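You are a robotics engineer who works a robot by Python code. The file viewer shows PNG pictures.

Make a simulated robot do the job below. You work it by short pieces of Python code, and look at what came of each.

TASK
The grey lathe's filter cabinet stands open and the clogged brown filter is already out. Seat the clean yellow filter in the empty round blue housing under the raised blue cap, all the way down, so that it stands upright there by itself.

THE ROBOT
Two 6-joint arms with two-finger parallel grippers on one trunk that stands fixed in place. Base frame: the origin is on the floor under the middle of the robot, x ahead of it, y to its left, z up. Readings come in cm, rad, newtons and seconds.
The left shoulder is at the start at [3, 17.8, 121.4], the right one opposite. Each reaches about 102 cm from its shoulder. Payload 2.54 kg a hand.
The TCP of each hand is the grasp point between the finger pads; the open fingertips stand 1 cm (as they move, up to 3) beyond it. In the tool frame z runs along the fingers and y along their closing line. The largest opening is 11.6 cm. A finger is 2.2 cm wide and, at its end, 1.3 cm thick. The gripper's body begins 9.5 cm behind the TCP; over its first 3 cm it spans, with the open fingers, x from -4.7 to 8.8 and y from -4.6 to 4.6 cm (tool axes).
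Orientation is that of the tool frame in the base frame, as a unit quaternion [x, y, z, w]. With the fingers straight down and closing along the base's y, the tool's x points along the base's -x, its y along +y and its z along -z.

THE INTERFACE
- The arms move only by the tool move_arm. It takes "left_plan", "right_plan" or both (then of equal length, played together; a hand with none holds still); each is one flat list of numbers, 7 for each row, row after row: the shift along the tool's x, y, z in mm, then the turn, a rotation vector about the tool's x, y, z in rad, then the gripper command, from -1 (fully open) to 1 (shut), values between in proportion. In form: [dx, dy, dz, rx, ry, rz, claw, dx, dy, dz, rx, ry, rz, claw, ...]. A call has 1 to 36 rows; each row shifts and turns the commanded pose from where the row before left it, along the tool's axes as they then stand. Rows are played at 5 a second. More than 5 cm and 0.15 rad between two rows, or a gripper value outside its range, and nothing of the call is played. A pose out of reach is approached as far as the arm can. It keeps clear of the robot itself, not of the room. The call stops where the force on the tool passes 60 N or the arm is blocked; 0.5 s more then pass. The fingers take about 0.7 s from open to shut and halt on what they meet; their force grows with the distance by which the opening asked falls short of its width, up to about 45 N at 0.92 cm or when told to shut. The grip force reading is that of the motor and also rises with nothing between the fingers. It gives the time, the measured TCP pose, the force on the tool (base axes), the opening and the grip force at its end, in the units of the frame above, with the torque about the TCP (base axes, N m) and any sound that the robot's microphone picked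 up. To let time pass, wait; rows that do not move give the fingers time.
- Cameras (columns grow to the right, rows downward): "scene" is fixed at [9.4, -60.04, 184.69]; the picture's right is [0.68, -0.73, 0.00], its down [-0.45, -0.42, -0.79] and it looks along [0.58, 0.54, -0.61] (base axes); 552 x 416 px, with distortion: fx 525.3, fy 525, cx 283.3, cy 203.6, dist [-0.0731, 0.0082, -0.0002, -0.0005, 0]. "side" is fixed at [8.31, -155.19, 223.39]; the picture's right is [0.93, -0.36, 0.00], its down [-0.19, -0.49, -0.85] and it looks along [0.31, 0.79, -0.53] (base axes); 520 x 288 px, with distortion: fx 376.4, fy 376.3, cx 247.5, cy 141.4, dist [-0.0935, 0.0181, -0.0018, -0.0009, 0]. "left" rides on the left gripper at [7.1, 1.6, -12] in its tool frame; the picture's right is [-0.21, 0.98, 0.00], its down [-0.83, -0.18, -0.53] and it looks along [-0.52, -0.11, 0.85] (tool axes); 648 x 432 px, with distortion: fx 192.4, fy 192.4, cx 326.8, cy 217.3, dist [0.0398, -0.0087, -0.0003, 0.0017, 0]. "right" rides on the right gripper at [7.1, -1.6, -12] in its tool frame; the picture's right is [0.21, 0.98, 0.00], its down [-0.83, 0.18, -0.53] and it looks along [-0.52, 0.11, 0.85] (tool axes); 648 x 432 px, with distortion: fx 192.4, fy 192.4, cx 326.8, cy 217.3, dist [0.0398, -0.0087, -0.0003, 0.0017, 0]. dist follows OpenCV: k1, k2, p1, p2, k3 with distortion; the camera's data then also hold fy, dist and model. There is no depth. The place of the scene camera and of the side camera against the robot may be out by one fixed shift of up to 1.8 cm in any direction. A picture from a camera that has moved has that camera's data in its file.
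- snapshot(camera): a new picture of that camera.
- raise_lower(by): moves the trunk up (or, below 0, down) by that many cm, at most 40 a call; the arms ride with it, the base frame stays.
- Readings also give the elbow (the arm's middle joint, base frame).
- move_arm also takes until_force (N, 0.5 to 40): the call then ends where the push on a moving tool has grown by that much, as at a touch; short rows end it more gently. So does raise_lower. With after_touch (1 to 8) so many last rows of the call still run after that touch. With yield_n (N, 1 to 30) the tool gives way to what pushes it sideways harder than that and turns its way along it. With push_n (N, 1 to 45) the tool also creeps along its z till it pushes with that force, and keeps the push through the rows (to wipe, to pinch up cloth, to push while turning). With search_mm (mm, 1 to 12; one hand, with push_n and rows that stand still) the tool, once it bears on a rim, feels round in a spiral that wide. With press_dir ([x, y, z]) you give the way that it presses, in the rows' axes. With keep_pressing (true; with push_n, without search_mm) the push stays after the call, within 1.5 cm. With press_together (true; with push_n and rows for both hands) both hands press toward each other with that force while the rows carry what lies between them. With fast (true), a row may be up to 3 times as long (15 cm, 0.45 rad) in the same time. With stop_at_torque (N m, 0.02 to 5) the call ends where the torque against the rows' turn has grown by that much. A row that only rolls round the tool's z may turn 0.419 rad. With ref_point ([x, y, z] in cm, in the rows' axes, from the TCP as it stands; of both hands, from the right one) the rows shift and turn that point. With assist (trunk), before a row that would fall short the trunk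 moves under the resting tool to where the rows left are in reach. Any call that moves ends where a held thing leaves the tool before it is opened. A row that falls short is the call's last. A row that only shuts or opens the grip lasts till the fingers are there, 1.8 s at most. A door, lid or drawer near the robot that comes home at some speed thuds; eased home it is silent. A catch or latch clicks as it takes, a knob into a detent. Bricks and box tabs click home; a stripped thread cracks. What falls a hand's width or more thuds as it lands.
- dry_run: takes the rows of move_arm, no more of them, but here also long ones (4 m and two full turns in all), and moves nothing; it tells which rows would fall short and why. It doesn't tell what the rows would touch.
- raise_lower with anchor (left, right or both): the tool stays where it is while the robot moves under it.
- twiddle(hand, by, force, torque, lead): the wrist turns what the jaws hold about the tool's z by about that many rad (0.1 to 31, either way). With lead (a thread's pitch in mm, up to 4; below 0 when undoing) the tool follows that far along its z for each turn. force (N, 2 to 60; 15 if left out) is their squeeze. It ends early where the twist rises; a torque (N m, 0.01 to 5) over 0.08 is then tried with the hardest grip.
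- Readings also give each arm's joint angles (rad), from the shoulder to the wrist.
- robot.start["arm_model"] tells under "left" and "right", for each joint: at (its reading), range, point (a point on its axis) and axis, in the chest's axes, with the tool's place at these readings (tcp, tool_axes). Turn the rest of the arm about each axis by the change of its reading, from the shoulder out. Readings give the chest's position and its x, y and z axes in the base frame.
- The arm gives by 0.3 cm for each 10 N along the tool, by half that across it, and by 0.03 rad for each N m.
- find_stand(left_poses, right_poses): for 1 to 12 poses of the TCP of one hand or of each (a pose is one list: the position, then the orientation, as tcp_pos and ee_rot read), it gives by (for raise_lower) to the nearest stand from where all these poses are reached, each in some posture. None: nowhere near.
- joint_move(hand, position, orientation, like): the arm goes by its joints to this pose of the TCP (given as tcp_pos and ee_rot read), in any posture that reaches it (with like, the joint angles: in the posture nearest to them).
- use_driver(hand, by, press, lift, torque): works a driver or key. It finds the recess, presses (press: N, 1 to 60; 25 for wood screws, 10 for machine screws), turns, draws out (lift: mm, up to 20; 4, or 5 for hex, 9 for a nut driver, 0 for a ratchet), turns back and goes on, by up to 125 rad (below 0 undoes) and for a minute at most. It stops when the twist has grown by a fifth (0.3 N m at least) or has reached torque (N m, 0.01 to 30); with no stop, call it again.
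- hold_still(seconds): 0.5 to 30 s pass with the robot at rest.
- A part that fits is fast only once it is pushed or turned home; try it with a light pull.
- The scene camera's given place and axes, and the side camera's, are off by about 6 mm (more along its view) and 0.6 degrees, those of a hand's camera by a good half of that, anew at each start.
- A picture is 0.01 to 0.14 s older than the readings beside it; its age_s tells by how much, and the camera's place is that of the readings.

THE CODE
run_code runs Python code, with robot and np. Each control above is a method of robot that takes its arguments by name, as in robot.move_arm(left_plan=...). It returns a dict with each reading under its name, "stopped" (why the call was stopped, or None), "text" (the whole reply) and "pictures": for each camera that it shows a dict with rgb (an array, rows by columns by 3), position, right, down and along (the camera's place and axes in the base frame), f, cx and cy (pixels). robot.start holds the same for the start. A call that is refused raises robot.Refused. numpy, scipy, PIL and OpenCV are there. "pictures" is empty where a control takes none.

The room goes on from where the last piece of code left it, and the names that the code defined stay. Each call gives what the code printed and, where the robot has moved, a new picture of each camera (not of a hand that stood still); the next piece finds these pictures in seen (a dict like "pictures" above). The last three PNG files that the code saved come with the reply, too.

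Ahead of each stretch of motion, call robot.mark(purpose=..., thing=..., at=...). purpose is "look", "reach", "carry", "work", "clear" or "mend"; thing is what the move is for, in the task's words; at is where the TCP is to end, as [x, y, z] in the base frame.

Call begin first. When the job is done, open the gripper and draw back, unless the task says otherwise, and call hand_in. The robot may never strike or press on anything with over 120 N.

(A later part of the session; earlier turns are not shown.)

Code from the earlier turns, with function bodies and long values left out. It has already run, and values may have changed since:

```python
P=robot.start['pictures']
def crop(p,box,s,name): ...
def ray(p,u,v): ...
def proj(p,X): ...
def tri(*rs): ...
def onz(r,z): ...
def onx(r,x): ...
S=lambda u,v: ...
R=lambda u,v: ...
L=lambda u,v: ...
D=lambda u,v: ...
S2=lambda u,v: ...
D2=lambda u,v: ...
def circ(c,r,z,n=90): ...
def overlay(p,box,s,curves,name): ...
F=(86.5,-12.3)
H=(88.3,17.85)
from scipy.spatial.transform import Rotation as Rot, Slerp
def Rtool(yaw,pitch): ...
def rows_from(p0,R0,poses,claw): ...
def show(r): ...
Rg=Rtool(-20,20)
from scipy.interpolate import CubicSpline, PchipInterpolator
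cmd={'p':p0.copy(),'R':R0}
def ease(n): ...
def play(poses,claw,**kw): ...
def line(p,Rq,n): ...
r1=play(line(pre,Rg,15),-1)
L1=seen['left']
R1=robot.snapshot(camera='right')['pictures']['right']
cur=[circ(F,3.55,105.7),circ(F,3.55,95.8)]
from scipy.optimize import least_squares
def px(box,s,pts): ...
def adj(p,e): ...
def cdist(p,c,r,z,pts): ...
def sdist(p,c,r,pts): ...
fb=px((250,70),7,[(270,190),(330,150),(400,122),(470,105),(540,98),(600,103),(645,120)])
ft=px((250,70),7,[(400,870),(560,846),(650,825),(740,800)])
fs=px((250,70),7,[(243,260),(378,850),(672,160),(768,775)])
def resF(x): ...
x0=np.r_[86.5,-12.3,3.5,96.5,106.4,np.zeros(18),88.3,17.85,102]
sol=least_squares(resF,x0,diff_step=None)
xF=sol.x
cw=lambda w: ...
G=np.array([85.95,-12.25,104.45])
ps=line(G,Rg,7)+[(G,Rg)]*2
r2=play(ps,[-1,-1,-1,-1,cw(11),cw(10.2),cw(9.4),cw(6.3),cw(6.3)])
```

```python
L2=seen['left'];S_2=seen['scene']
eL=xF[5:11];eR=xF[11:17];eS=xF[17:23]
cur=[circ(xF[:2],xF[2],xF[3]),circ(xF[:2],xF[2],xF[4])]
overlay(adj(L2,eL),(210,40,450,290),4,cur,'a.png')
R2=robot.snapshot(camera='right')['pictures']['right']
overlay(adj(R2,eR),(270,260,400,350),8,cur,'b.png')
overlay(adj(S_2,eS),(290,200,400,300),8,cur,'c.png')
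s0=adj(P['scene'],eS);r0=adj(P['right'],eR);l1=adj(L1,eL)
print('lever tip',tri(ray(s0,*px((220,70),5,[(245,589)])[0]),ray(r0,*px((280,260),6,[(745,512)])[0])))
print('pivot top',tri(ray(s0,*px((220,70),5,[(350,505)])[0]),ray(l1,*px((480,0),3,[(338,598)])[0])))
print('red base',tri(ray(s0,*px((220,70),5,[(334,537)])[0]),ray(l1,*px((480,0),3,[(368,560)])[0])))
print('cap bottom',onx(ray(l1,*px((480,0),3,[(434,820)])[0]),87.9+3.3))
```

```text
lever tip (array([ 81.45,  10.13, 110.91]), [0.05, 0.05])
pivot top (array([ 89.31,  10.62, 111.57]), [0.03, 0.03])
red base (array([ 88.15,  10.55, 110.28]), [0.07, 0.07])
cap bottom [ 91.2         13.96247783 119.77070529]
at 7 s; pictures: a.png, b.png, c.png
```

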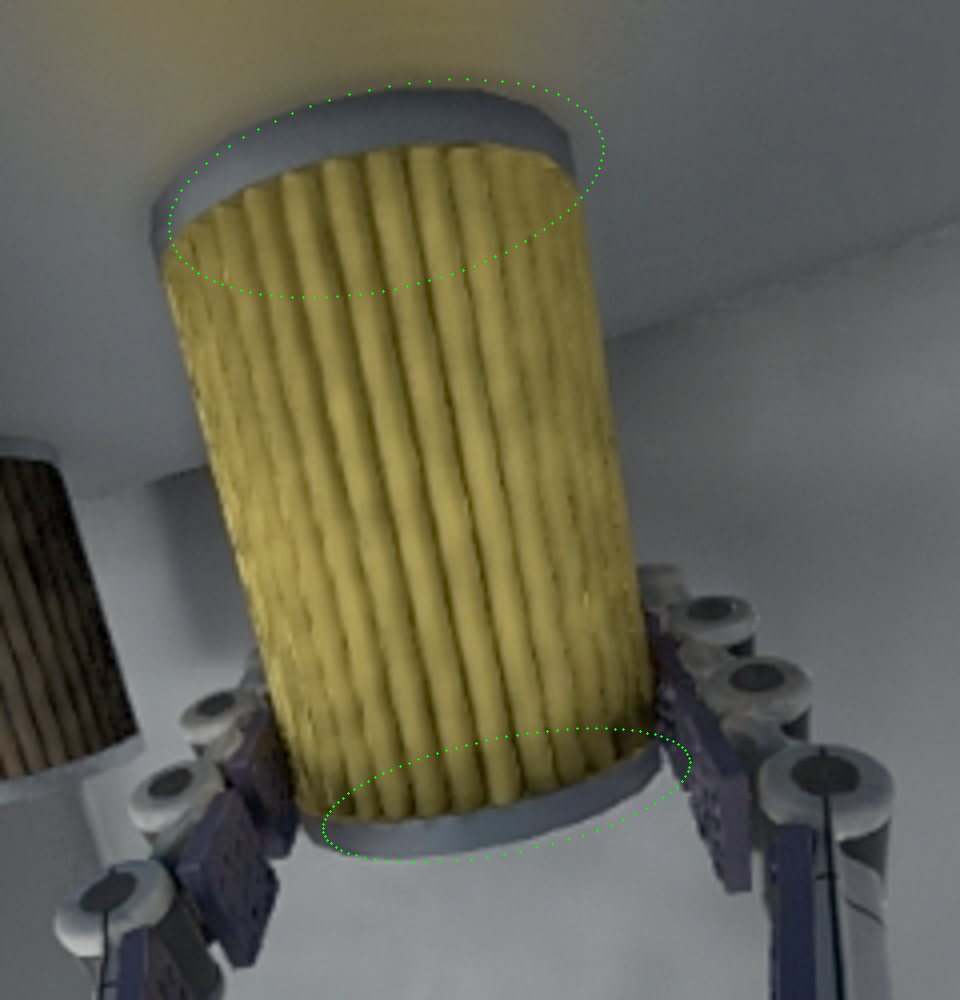

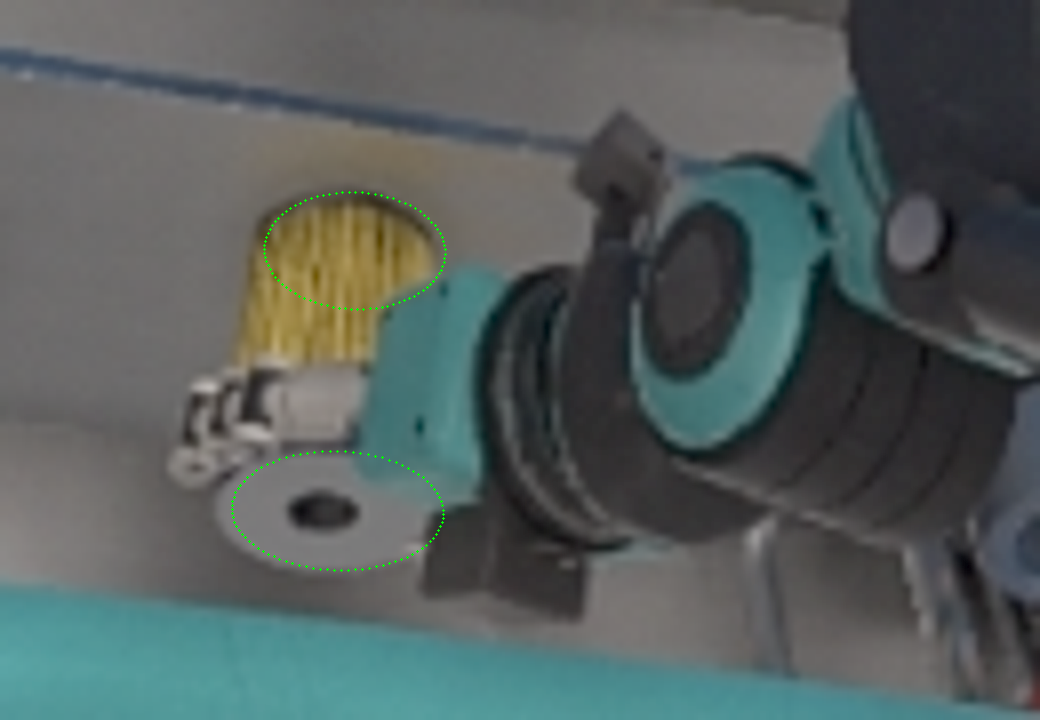

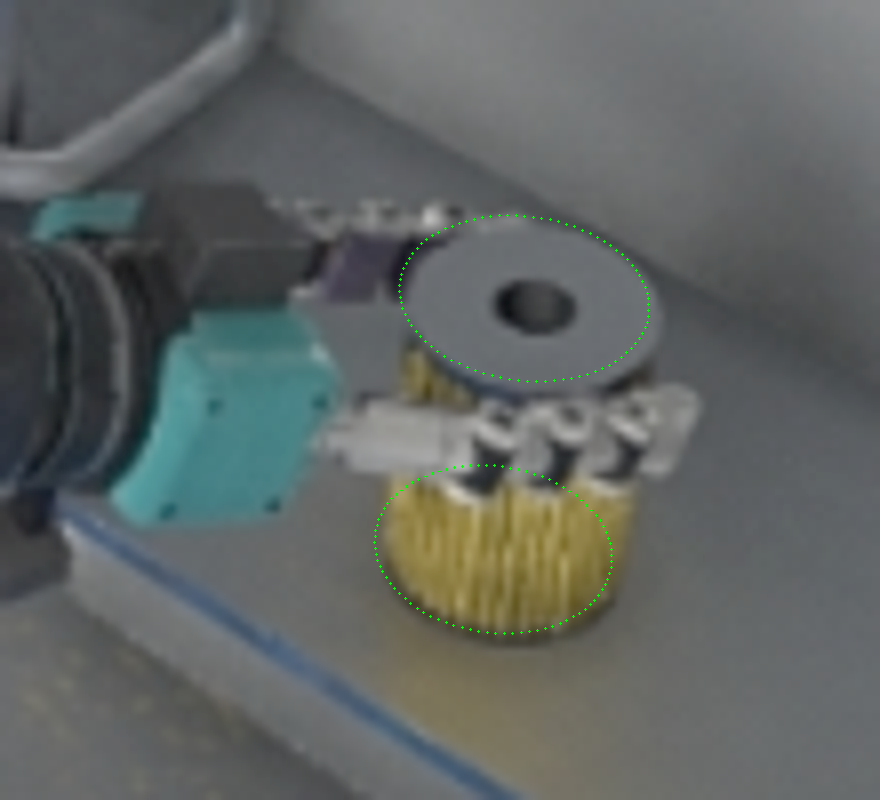

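```python
def tool(r): return np.array(r['left_tcp_pos']),Rot.from_quat(r['left_ee_rot'])
pt,Rt=tool(r2);l2=adj(L2,eL)
def intool(p,uv,xt,pt,Rt):
    o,d=ray(p,*uv);o=Rt.inv().apply(o-pt);d=Rt.inv().apply(d);return (o+d*(xt-o[0])/d[0]).round(2)
for n,uv in [('k3 c',(826,775)),('k3 o',(893,785)),('k2 c',(757,678)),('k2 o',(812,685)),('k1 c',(711,608)),('k1 o',(757,612)),('tip o',(682,570)),('tip i',(640,566)),('r k3 c',(107,890)),('r k3 o',(57,915)),('r k2 c',(168,783)),('r k2 o',(129,803)),('r k1 c',(213,708)),('r k1 o',(181,722))]:
    print(n,intool(l2,px((210,40),4,[uv])[0],1.1,pt,Rt))
s2=adj(S_2,eS);rr=adj(R2,eR)
def toolpts(a): return Rt.apply(np.array(a,float))+pt
def seg(a,b,n=25): return np.linspace(a,b,n)
box=[toolpts(seg(a,b)) for a,b in [((-4.7,-4.6,-9.5),(-4.7,4.6,-9.5)),((-4.7,-4.6,-12.5),(-4.7,4.6,-12.5)),((-4.7,-4.6,-9.5),(0,-4.6,-9.5)),((-4.7,0,-9.5),(-4.7,0,-12.5))]]
overlay(rr,(270,260,400,350),8,box,'b.png')
overlay(s2,(290,200,400,300),8,box,'c.png')
# post radius
for uv in [(292,520),(398,520),(317,90),(428,60)]:
    o,d=ray(l1,*px((480,0),3,[uv])[0]);h=d[:2]/np.linalg.norm(d[:2]);w=np.array([89.3,10.6])-o[:2];print('post',h[0]*w[1]-h[1]*w[0])
```

```text
k3 c [ 1.1   4.54 -4.85]
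k3 o [ 1.1   5.14 -5.21]
k2 c [ 1.1   4.46 -2.49]
k2 o [ 1.1   5.08 -2.92]
k1 c [ 1.1   4.42 -0.05]
k1 o [ 1.1   5.06 -0.51]
tip o [1.1  4.33 1.72]
tip i [1.1  3.64 2.3 ]
r k3 c [ 1.1  -4.91 -4.77]
r k3 o [ 1.1  -5.48 -5.1 ]
r k2 c [ 1.1  -4.86 -2.43]
r k2 o [ 1.1  -5.39 -2.8 ]
r k1 c [ 1.1  -4.76 -0.19]
r k1 o [ 1.1  -5.3  -0.49]
post 0.9134791778919169
post -0.8654957035116517
post 0.9156066865433399
post -0.787804756340746
at 7 s; pictures: b.png, c.png
```

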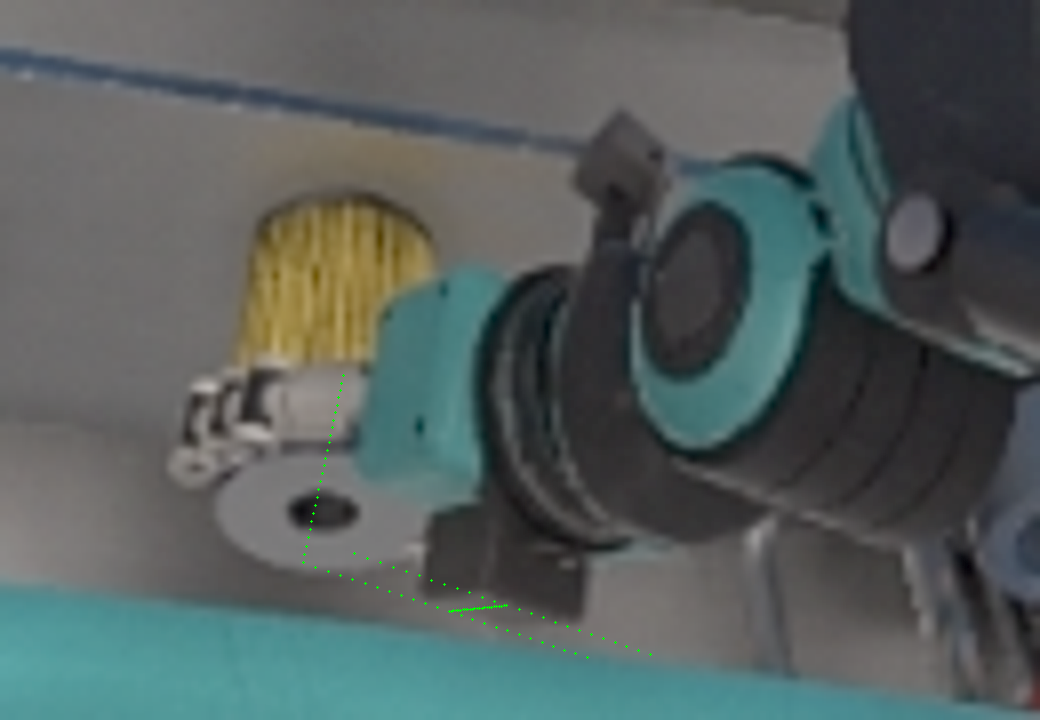

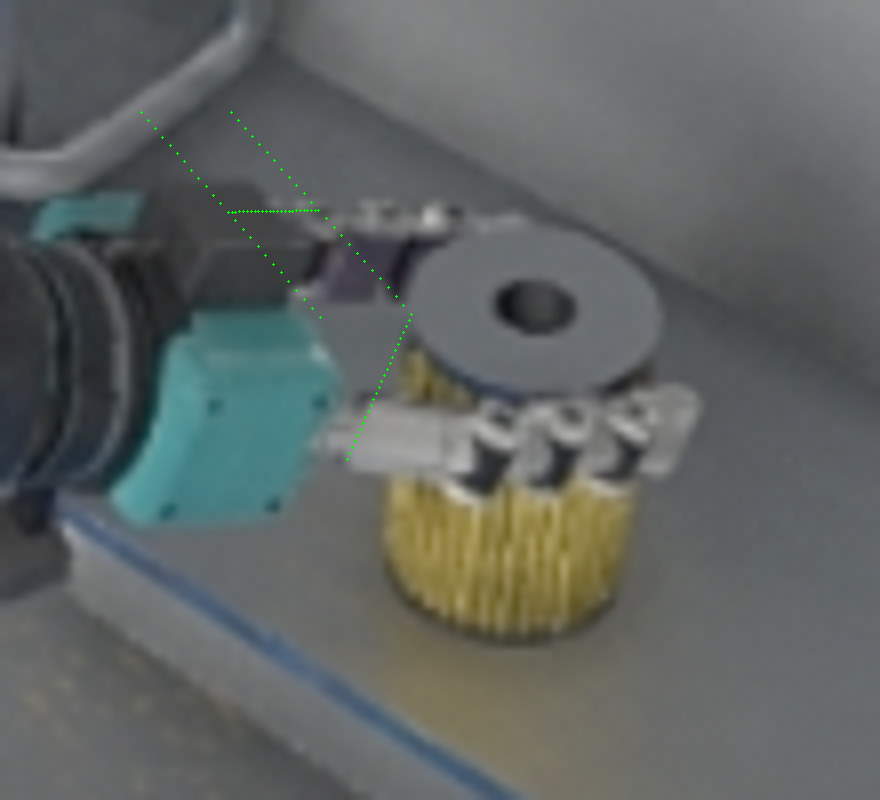

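```python
cmd['p']=np.array(r2['left_tcp_pos'])
def spline(wps,yaws,n,pitch=20):
    wps=np.array(wps,float);s=np.r_[0,np.cumsum(np.linalg.norm(np.diff(wps,axis=0),axis=1))];s/=s[-1]
    f=PchipInterpolator(s,wps);g=PchipInterpolator(s,yaws)
    return [(f(t),Rtool(float(g(t)),pitch)) for t in ease(n)]
wps=[cmd['p'],cmd['p']+[-0.3,0.1,2.2],(80,-8,110.5),(74.8,1,111.8),(74,10,111.8),(74.6,16.5,111.8),(77.5,18.9,111.8)]
ps=spline(wps,[-20,-20,-19,-15,-10,-7,-6],18)
print(np.array([p for p,_ in ps]).round(1))
GR=cw(5.95)
robot.mark(purpose='carry',thing='clean yellow filter',at=[87.9,17.7,105.3])
r3=play(ps,GR)
```

```text
[[ 85.9 -12.5 105. ]
 [ 85.8 -12.4 106.1]
 [ 85.4 -12.3 107.3]
 [ 84.2 -11.5 108.6]
 [ 82.1  -9.9 109.7]
 [ 79.9  -7.9 110.5]
 [ 78.   -5.6 111.1]
 [ 76.2  -2.7 111.6]
 [ 74.9   0.4 111.8]
 [ 74.4   3.5 111.8]
 [ 74.1   6.8 111.8]
 [ 74.    9.9 111.8]
 [ 74.1  12.9 111.8]
 [ 74.4  15.4 111.8]
 [ 74.9  17.1 111.8]
 [ 76.1  18.1 111.8]
 [ 77.1  18.7 111.8]
 [ 77.5  18.9 111.8]]
time_s: 11.8
left_tcp_pos: [77.39, 19.1, 111.86]
left_ee_rot: [0.044, 0.817, -0.031, 0.574]
left_ft_force: [-0.2, 0.3, -1.8]
left_moment: [-0.01, -0.01, -0.01]
left_width: 6.73
left_grasp_force: 34.0
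left_joint angles: [0.073, 0.73, 0.0, 2.567, 0.466, 0.387, -0.497]
left_elbow: [26.6, 19.5, 147.75]
right_tcp_pos: [42.38, -17.68, 122.34]
right_ee_rot: [0.001, 1.0, 0.0, -0.002]
right_ft_force: [-0.4, -0.1, 0.8]
right_moment: [-0.02, 0.02, -0.01]
right_width: 11.58
right_grasp_force: 0.2
right_joint angles: [-0.002, -0.061, 0.0, 1.869, 0.0, 1.569, 0.002]
right_elbow: [0.83, -17.92, 156.69]
left joints allow a turn about the tool's z of: [2.443, -3.491]
trunk travel left (down, up): [-26.2, 27.8]
chest position: [0.34, -0.06, 121.25]
chest axes: [[1.0, 0.0, -0.0029], [0.0, 1.0, -0.0001], [0.0029, 0.0001, 1.0]]
at 12 s; pictures: scene, left, side
```

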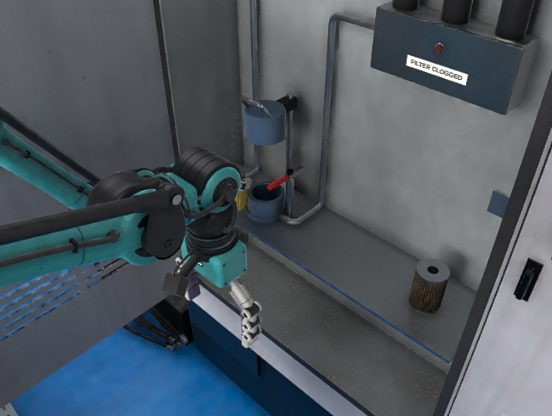

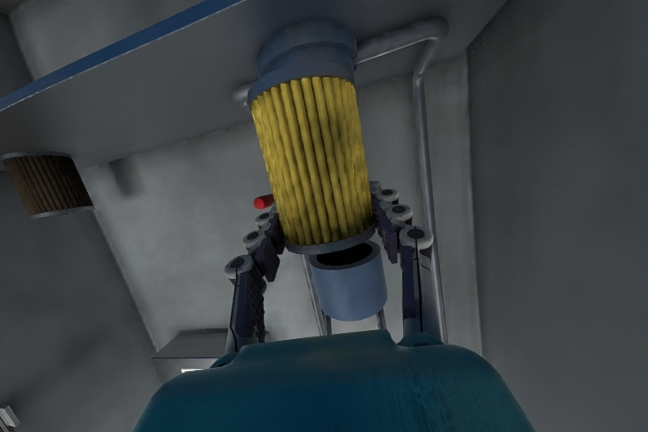

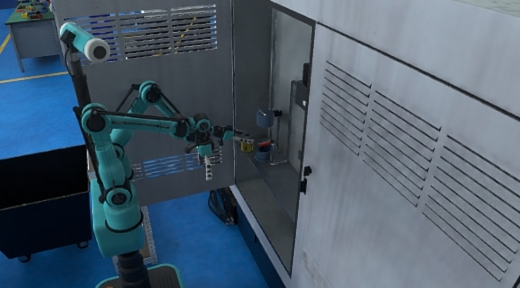

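```python
L3=seen['left'];S_3=seen['scene'];R3=robot.snapshot(camera='right')['pictures']['right']
def avg(cam,n=6):
    ps=[robot.snapshot(camera=cam)['pictures'][cam] for _ in range(n)]
    q=dict(ps[-1]);q['rgb']=np.mean([p['rgb'].astype(float) for p in ps],0).round().astype(np.uint8);return q
L3=avg('left',4)
H=xF[23:25];zr=xF[25]
pt,Rt=tool(r3)
cur=[circ(H,4.7,zr),circ(H,3.7,zr),circ(H,5.2,96.3),circ(H,4.9,119.7),circ(H,4.9,126.5)]
overlay(adj(L3,eL),(230,0,390,120),7,cur,'a.png')
overlay(adj(L3,eL),(240,180,420,340),6,cur,'b.png')
overlay(adj(R3,eR),(360,270,480,370),9,cur+[circ(pt,3.45,pt[2]-8.3)],'c.png')
```

```text
at 12 s; pictures: a.png, b.png, c.png
```

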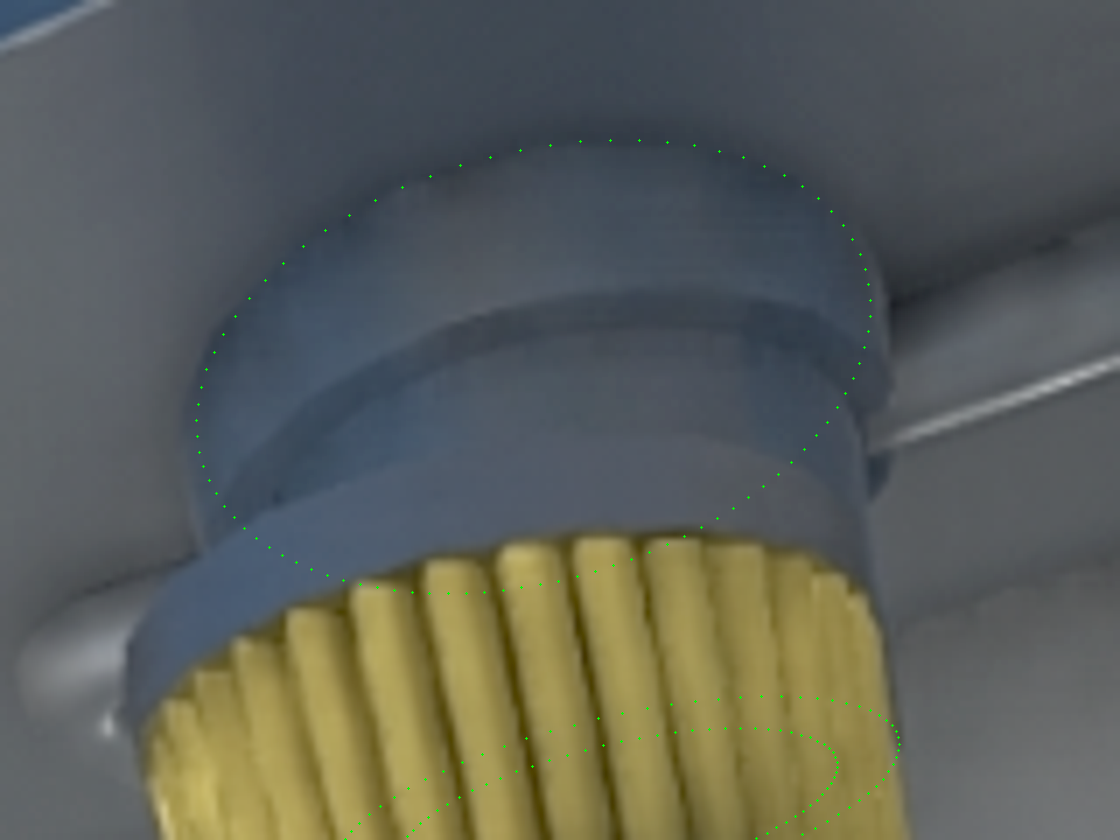

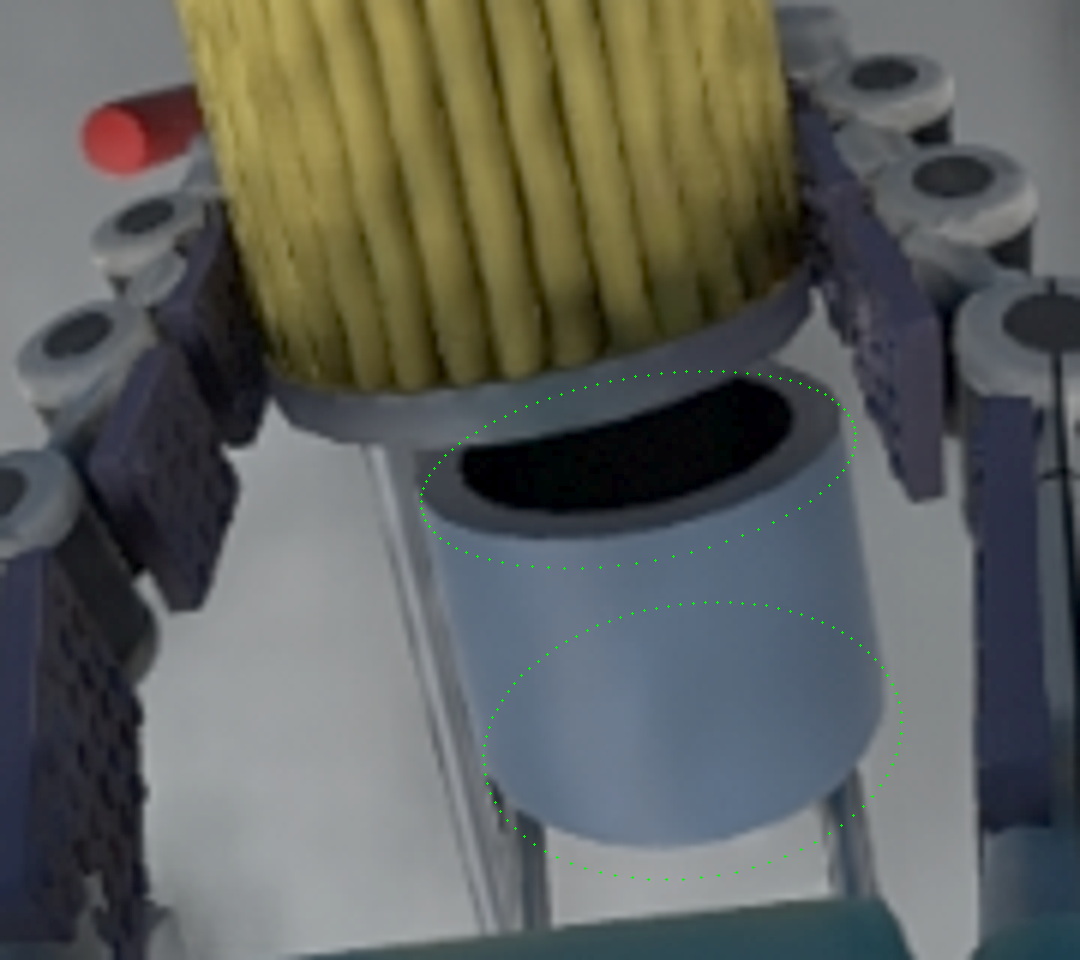

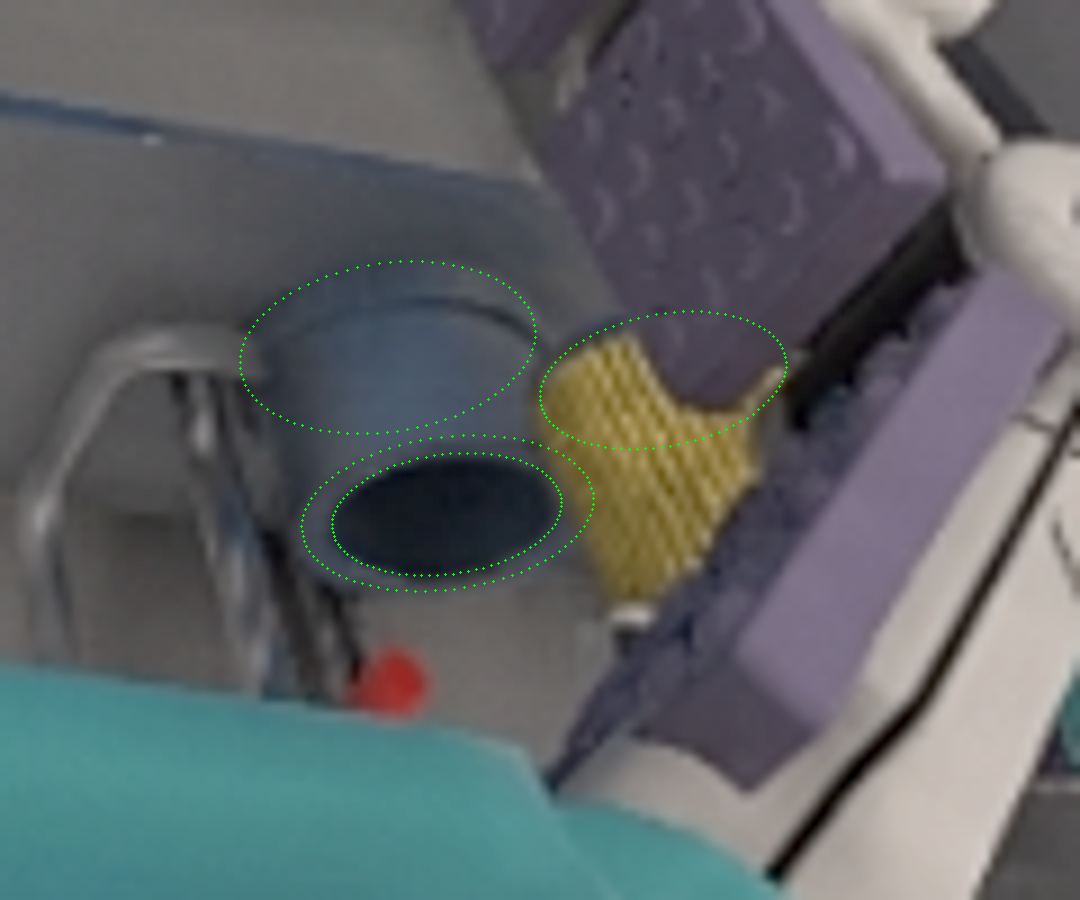

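```python
cmd['p']=np.array(r3['left_tcp_pos'])
Rh=Rtool(-6,20)
r4=play(line([87.9,17.85,111.35],Rh,8),GR)
L4=avg('left',4);R4=avg('right',4);S_4=avg('scene',4)
pt,Rt=tool(r4)
cur=[circ(H,4.7,zr),circ(H,3.7,zr),circ(H,5.2,96.3),circ(pt,3.45,pt[2]-8.3)]
overlay(adj(L4,eL),(210,0,390,120),6,[],'a.png')
overlay(adj(S_4,eS),(235,140,305,230),11,cur,'b.png')
overlay(adj(R4,eR),(370,285,450,360),12,cur,'c.png')
```

```text
time_s: 13.9
left_tcp_pos: [87.88, 17.6, 111.09]
left_ee_rot: [0.045, 0.818, -0.032, 0.573]
left_ft_force: [0.3, 1.1, -1.9]
left_moment: [0.0, -0.02, -0.02]
left_width: 6.73
left_grasp_force: 34.3
left_joint angles: [0.038, 0.927, 0.0, 2.344, 0.387, 0.374, -0.412]
left_elbow: [31.32, 18.6, 142.76]
right_tcp_pos: [42.38, -17.68, 122.33]
right_ee_rot: [0.001, 1.0, 0.0, -0.002]
right_ft_force: [1.0, 0.8, -0.4]
right_moment: [0.0, -0.01, 0.0]
right_width: 11.58
right_grasp_force: 0.1
right_joint angles: [-0.002, -0.063, 0.0, 1.868, 0.0, 1.569, 0.002]
right_elbow: [0.83, -17.92, 156.69]
left joints allow a turn about the tool's z of: [2.618, -3.316]
trunk travel left (down, up): [-26.2, 27.8]
chest position: [0.39, -0.07, 121.25]
chest axes: [[1.0, 0.0, -0.0033], [0.0, 1.0, -0.0001], [0.0033, 0.0001, 1.0]]
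at 14 s; pictures: scene, left, side, a.png, b.png, c.png
```

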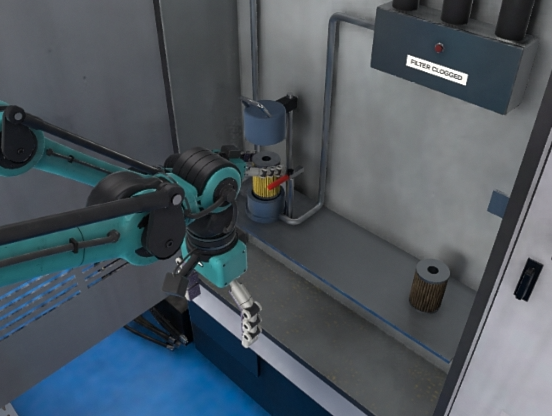

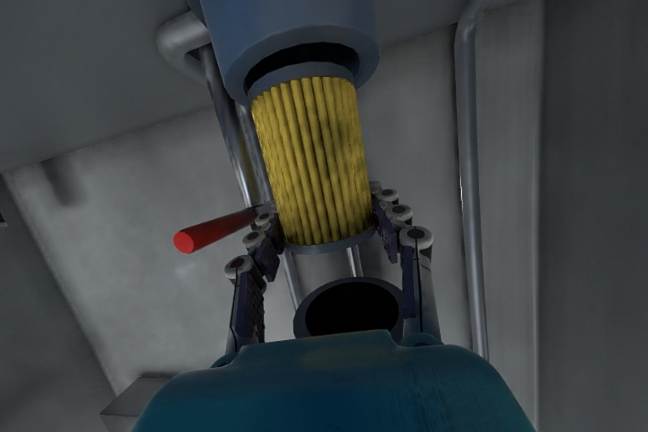

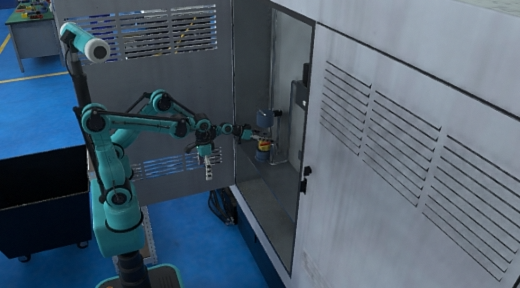

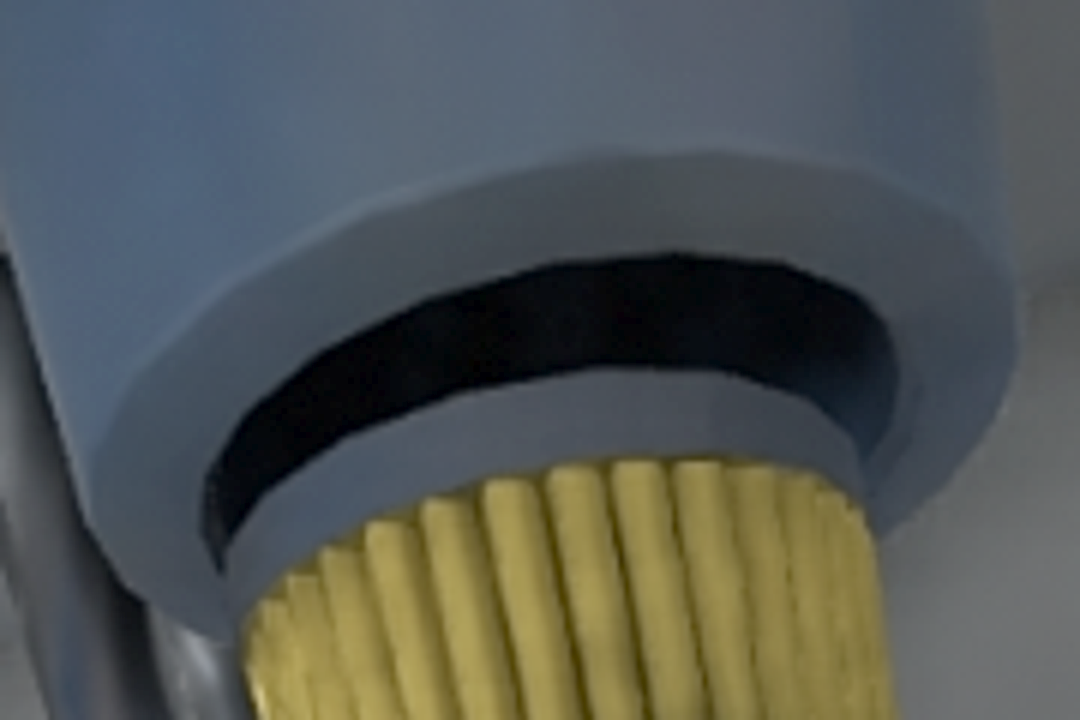

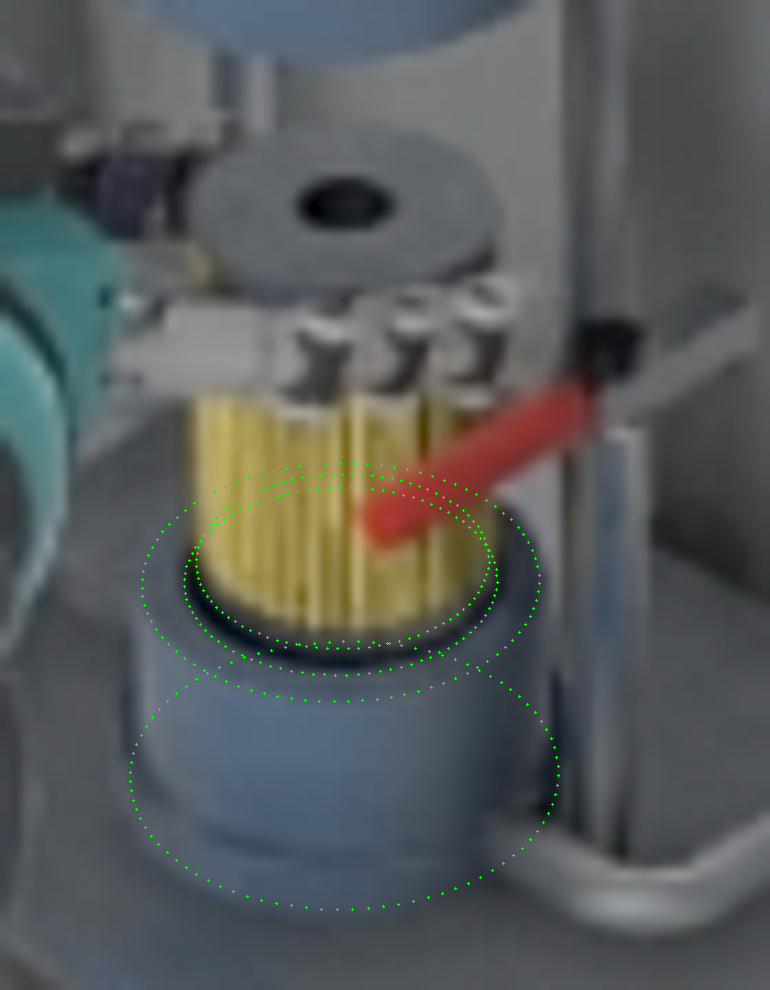

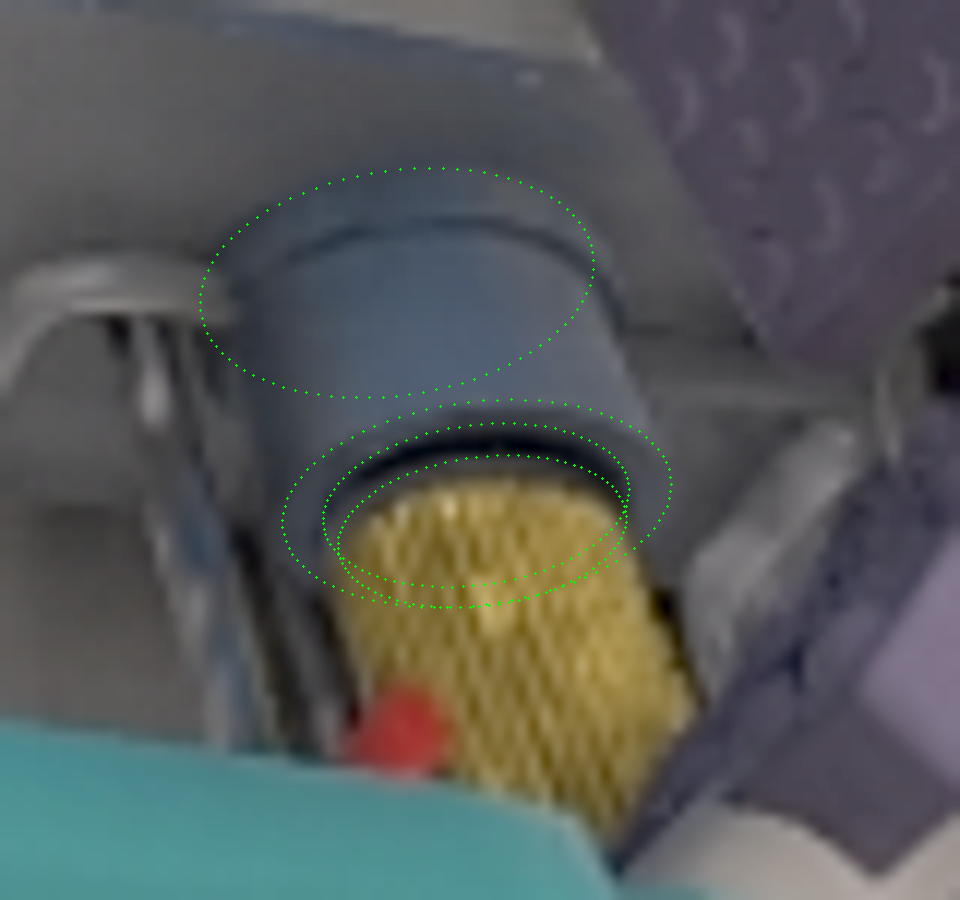

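```python
B=(210,0)
hi=px(B,6,[(204,510),(208,470),(240,418),(312,358),(420,303),(545,266),(680,253),(785,261),(860,293),(893,345),(898,390),(885,435)])
ho=px(B,6,[(88,480),(125,385),(215,298),(365,218),(550,162),(725,149),(875,170),(965,220),(1013,285),(1018,350),(990,425),(945,485),(125,585),(175,620)])
fb4=px(B,6,[(226,560),(262,495),(340,440),(485,385),(625,367),(730,374),(810,400),(850,440)])
ft3=px((240,180),6,[(290,422),(350,443),(440,448),(550,436),(660,406),(760,360),(803,322)])
fl3=px((230,0),7,[(232,490),(290,412),(380,350),(490,310),(600,290),(700,288),(790,303),(860,345),(888,400)])
fl3i=px((230,0),7,[(275,490),(330,428),(420,370),(520,338),(620,326),(720,330),(800,360),(850,410)])
cap3=px((240,180),6,[(420,495),(450,525),(540,539),(640,531),(740,498),(815,455),(843,410),(815,372)])
def res4(x,eL=eL):
    h=x[:2];zr,ri,ro=x[2:5];c=x[5:7];rf,zb=x[7:9];zfl,rfl,zc,rc=x[9:13]
    l4=adj(L4,eL);l3=adj(L3,eL)
    o=[cdist(l4,h,ri,zr,hi),cdist(l4,h,ro,zr,ho),cdist(l4,c,rf,zb,fb4),cdist(l4,c,rf,zb+9.89,ft3),cdist(l3,h,rfl,zfl,fl3),cdist(l3,h,ro,zfl,fl3i),cdist(l3,h,rc,zc,cap3)]
    return np.concatenate(o)/0.3
s4=least_squares(res4,[87.9,17.7,102.1,3.7,4.7,87.9,17.5,3.45,102.8,98,5.2,119.2,4.7])
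print(s4.x.round(2),s4.cost,np.sqrt(np.diag(np.linalg.inv(s4.jac.T@s4.jac))).round(2))
l4=adj(L4,eL)
def fitc(p,pts,z):
    Q=np.array([onz(ray(p,*t),z)[:2] for t in pts]);s=least_squares(lambda x:np.linalg.norm(Q-x[:2],axis=1)-x[2],[87.9,17.6,4]);return s.x.round(2),s.fun.std().round(3)
for z in (101.9,102.1,102.3): print(z,fitc(l4,hi,z),fitc(l4,ho,z))
for z in (102.6,102.77,102.95): print(z,fitc(l4,fb4,z))
```

```text
[ 88.48  17.63 102.1    3.8    4.85  88.03  17.41   3.39 102.78  97.6
   5.46 119.36   4.91] 169.7368878262715 [0.17 0.04 0.07 0.05 0.06 0.03 0.01 0.02 0.01 0.06 0.06 0.07 0.04]
101.9 (array([88.81, 17.55,  3.83]), np.float64(0.046)) (array([89.03, 17.57,  5.06]), np.float64(0.019))
102.1 (array([88.36, 17.65,  3.71]), np.float64(0.045)) (array([88.57, 17.66,  4.9 ]), np.float64(0.019))
102.3 (array([87.9 , 17.74,  3.59]), np.float64(0.043)) (array([88.1 , 17.76,  4.74]), np.float64(0.018))
102.6 (array([88.49, 17.3 ,  3.5 ]), np.float64(0.015))
102.77 (array([88.07, 17.4 ,  3.4 ]), np.float64(0.015))
102.95 (array([87.62, 17.51,  3.29]), np.float64(0.014))
at 14 s; pictures: none, as the robot has not moved
```

```python
from scipy.ndimage import map_coordinates
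def edges(p,c,r,z,angs,sign,w=1.8):
    g=p['rgb'].astype(float).mean(2);out=[]
    for a in np.radians(angs):
        f=lambda a,r:proj(p,[c[0]+r*np.cos(a),c[1]+r*np.sin(a),z])[0]
        q=f(a,r);t=f(a+.01,r)-q;n=np.array([t[1],-t[0]]);n/=np.linalg.norm(n)
        if n@(f(a,r+.1)-q)<0:n=-n
        s=np.linspace(-w,w,73);v=map_coordinates(g,[q[1]+s*n[1],q[0]+s*n[0]],order=3)
        out.append(q+n*s[np.argmax(sign*np.gradient(v))])
    return np.array(out)
def fitr(p,pts,z):
    Q=np.array([onz(ray(p,*t),z)[:2] for t in pts]);s=least_squares(lambda x:np.linalg.norm(Q-x[:2],axis=1)-x[2],[*Q.mean(0),3],loss='cauchy',f_scale=.05);return s.x.round(2),np.median(abs(s.fun)).round(3)
s4c=adj(S_4,eS)
def lat(p,c):
    w=np.array([88,17.7])-p['position'][:2];w/=np.linalg.norm(w);n=np.array([w[1],-w[0]]);return n.round(3),round(float(n@(np.array(c[:2])-[88,17.7])),3)
for nm,p in (('s0',s0),('s2',s2),('s3',adj(S_3,eS))):
    f=fitr(p,edges(p,H,3.7,102.13,np.r_[np.arange(40,340,6)],1),102.13);print(nm,'mouth',f,lat(p,f[0]))
f=fitr(s4c,edges(s4c,(87.95,17.5),1.05,112.66,np.arange(0,360,10),1,1.5),112.66);print('hole',f,lat(s4c,f[0]))
f=fitr(s4c,edges(s4c,H,4.75,119.3,np.arange(140,310,5),1,2.2),119.3);print('cap',f,lat(s4c,f[0]))
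r3c=adj(R3,eR);r4c=adj(R4,eR)
f=fitr(r3c,edges(r3c,H,3.7,102.13,np.arange(0,360,6),1),102.13);print('R mouth',f,lat(r3c,f[0]))
# yellow silhouettes
def ysil(p,z):
    n,_=lat(p,[0,0]);s=np.linspace(-4.6,4.6,185);X=np.c_[88+s*n[0],17.7+s*n[1],np.full(len(s),z)];q=proj(p,X)
    g=p['rgb'].astype(float);y=g[...,1]-g[...,2];v=map_coordinates(y,[q[:,1],q[:,0]],order=1);return s,v
for p,nm in ((r4c,'R'),(s4c,'S')):
  for z in (104,104.5,105,106,107,108,109):
    s,v=ysil(p,z);d=np.gradient(v);a=(s<-2.7)&(s>-4.3);b=(s>2.7)&(s<4.3)
    wl=np.clip(d,0,None)**2*a;wr=np.clip(-d,0,None)**2*b;l=(wl@s)/wl.sum();r_=(wr@s)/wr.sum();print(nm,z,round(l,2),round(r_,2),round((l+r_)/2,2))
```

```text
s0 mouth (array([88.01, 17.76,  3.65]), np.float64(0.056)) (array([ 0.707, -0.708]), -0.035)
s2 mouth (array([88.  , 17.74,  3.64]), np.float64(0.051)) (array([ 0.707, -0.708]), -0.028)
s3 mouth (array([88.13, 17.81,  3.75]), np.float64(0.057)) (array([ 0.707, -0.708]), 0.014)
hole (array([88.13, 17.57,  1.12]), np.float64(0.027)) (array([ 0.707, -0.708]), 0.184)
cap (array([88.21, 17.9 ,  4.93]), np.float64(0.088)) (array([ 0.707, -0.708]), 0.007)
R mouth (array([88.11, 17.65,  3.63]), np.float64(0.05)) (array([ 0.574, -0.819]), 0.104)
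R 104 -3.16 3.71 0.28
R 104.5 -3.14 3.74 0.3
R 105 -3.14 3.69 0.28
R 106 -3.18 3.2 0.01
R 107 -3.19 2.91 -0.14
R 108 -2.83 2.91 0.04
R 109 -3.45 4.01 0.28
S 104 -3.36 3.71 0.18
S 104.5 -3.36 3.73 0.19
S 105 -3.36 3.63 0.13
S 106 -3.36 2.98 -0.19
S 107 -3.38 3.15 -0.12
S 108 -3.41 3.24 -0.08
S 109 -3.6 3.08 -0.26
at 14 s; pictures: none, as the robot has not moved
```

```python
cmd['p']=np.array(r4['left_tcp_pos'])
c=cmd['p'][:2]+[0.13,0.29]
zs=[111.05,110.95,110.8,110.6,110.4,110.15,109.85,109.45,109.0,108.55,108.1,107.7,107.35,107.05]+list(np.arange(106.8,104.3,-0.2))
ps=[(np.r_[c,z],Rh) for z in zs]
robot.mark(purpose='carry',thing='clean yellow filter',at=[float(c[0]),float(c[1]),105.5])
r5=play(ps,GR,until_force=6)
```

```text
time_s: 18.8
left_tcp_pos: [88.16, 17.98, 106.1]
left_ee_rot: [0.043, 0.817, -0.032, 0.574]
left_ft_force: [-0.1, -0.4, -0.1]
left_moment: [-0.07, 0.01, 0.01]
left_width: 6.73
left_grasp_force: 33.7
left_joint angles: [0.044, 1.038, 0.0, 2.423, 0.401, 0.375, -0.424]
left_elbow: [33.29, 19.25, 139.43]
right_tcp_pos: [42.39, -17.69, 122.32]
right_ee_rot: [0.001, 1.0, 0.0, -0.002]
right_ft_force: [0.3, 0.4, 0.7]
right_moment: [0.02, -0.02, 0.01]
right_width: 11.58
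right_grasp_force: 0.1
right_joint angles: [-0.002, -0.063, 0.0, 1.868, 0.0, 1.569, 0.002]
right_elbow: [0.83, -17.92, 156.69]
left joints allow a turn about the tool's z of: [2.618, -3.316]
trunk travel left (down, up): [-26.2, 27.8]
chest position: [0.37, -0.07, 121.24]
chest axes: [[1.0, 0.0, -0.0031], [0.0, 1.0, 0.0], [0.0031, 0.0, 1.0]]
stopped in row 22 (left hand): the force on the tool changed by as much as was asked; the commanded pose now lies on the row's line, as far along as the tool got
at 19 s; pictures: scene, left, side
```

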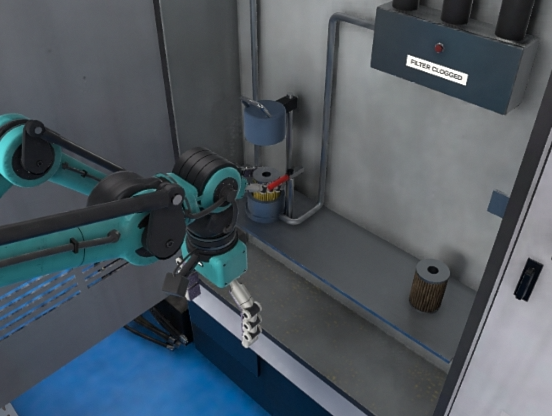

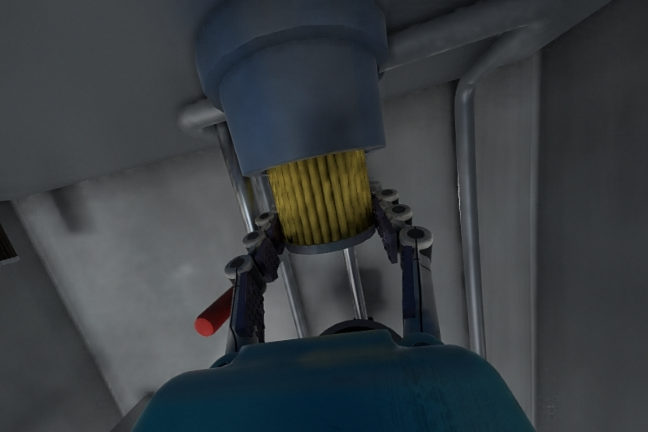

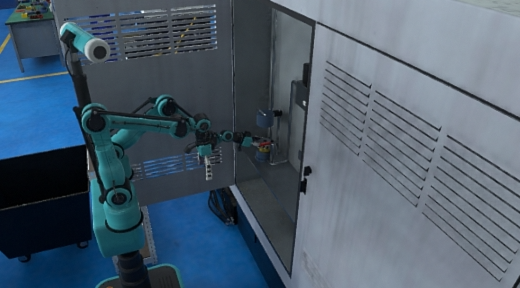

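```python
cmd['p']=np.array(r5['left_tcp_pos'])
robot.mark(purpose='work',thing='clean yellow filter',at=[float(a) for a in cmd['p']])
r6=play([(cmd['p'],Rh)]*5,GR,push_n=14,press_dir=[float(a) for a in Rh.inv().apply([0,0,-1])])
L6=avg('left',4)
H2=(88.25,17.72)
overlay(adj(L6,eL),(180,0,430,280),4,[circ(H2,5.3,97.78),circ(H2,4.75,97.78),circ(H2,4.75,102.2),circ(H2,3.42,107.65)],'a.png')
```

```text
time_s: 19.9
left_tcp_pos: [88.13, 17.99, 106.09]
left_ee_rot: [0.042, 0.818, -0.032, 0.573]
left_ft_force: [3.0, -1.1, 12.6]
left_mean force: [2.41, -0.22, 8.75]
left_moment: [-0.06, 0.14, -0.03]
left_width: 6.73
left_grasp_force: 34.8
left_joint angles: [0.044, 1.042, 0.0, 2.423, 0.4, 0.375, -0.422]
left_elbow: [33.59, 19.23, 139.24]
right_tcp_pos: [42.41, -17.72, 122.34]
right_ee_rot: [0.001, 1.0, 0.0, -0.002]
right_ft_force: [-0.6, -0.7, -0.1]
right_mean force: [-0.04, -0.29, -0.12]
right_moment: [0.01, 0.02, 0.01]
right_width: 11.58
right_grasp_force: 0.0
right_joint angles: [-0.002, -0.059, 0.0, 1.869, 0.0, 1.571, 0.002]
right_elbow: [0.81, -17.86, 156.61]
left joints allow a turn about the tool's z of: [2.618, -3.316]
trunk travel left (down, up): [-26.2, 27.8]
chest position: [0.31, -0.11, 121.24]
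chest axes: [[1.0, 0.0, -0.002], [0.0, 1.0, 0.0002], [0.002, -0.0002, 1.0]]
at 20 s; pictures: scene, side, a.png
```

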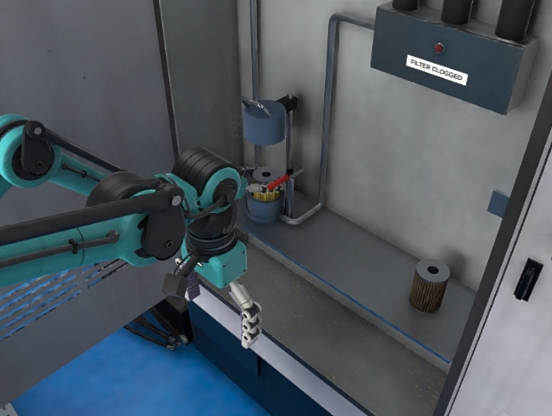

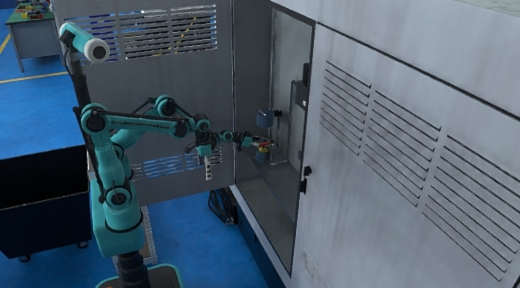

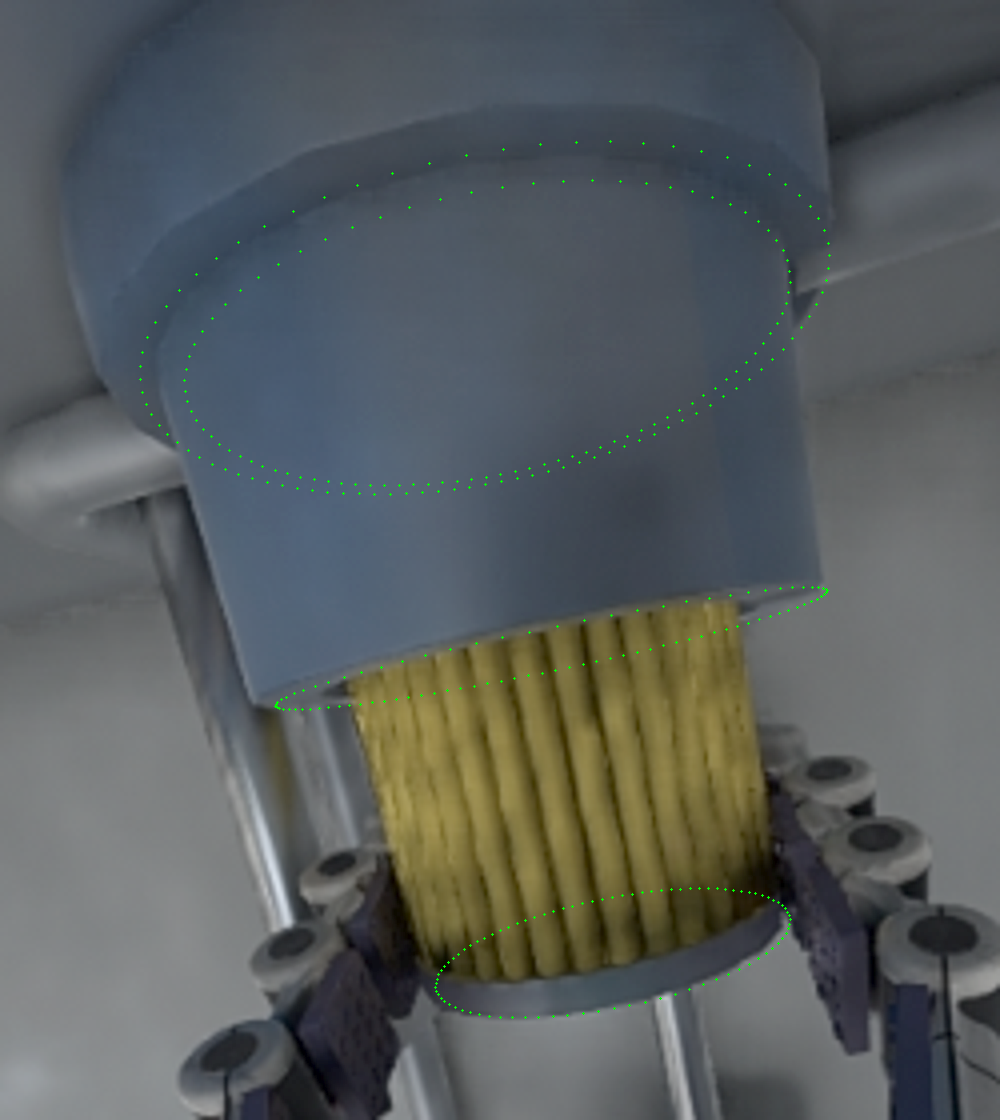

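```python
cmd['p']=np.array(r6['left_tcp_pos'])
end=cmd['p']+Rtool(-6,10).apply([0,0,-24])
robot.mark(purpose='clear',thing='clean yellow filter',at=[float(a) for a in end])
back=line(end,Rh,12)
ps=[(cmd['p'].copy(),Rh)]*2+back
cl=[cw(7.9)]*2+[cw(7.9) if p[0]>72 else -1 for p,_ in back]
r7=play(ps,cl)
L7=avg('left',3);S_7=avg('scene',3)
overlay(adj(L7,eL),(230,60,420,300),4,[circ((88.2,17.7),3.42,107.65)],'a.png')
crop(S_7,(220,70,400,300),5,'b.png')
```

```text
time_s: 24.5
left_tcp_pos: [64.68, 20.51, 109.77]
left_ee_rot: [0.042, 0.818, -0.033, 0.573]
left_ft_force: [0.6, 0.0, 0.0]
left_moment: [-0.01, -0.01, -0.01]
left_width: 11.6
left_grasp_force: 0.0
left_joint angles: [0.134, 0.628, 0.0, 2.892, 0.586, 0.419, -0.623]
left_elbow: [23.62, 20.58, 150.0]
right_tcp_pos: [42.43, -17.61, 122.45]
right_ee_rot: [0.001, 1.0, 0.0, -0.002]
right_ft_force: [-0.2, -0.6, -0.3]
right_moment: [0.0, 0.01, -0.01]
right_width: 11.58
right_grasp_force: 0.1
right_joint angles: [-0.002, -0.059, 0.0, 1.869, 0.0, 1.571, 0.002]
right_elbow: [0.81, -17.86, 156.61]
left joints allow a turn about the tool's z of: [2.269, -3.665]
trunk travel left (down, up): [-26.2, 27.8]
chest position: [0.34, -0.06, 121.23]
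chest axes: [[1.0, 0.0, -0.0023], [0.0, 1.0, -0.0002], [0.0023, 0.0002, 1.0]]
at 24 s; pictures: scene, left, side, a.png, b.png
```

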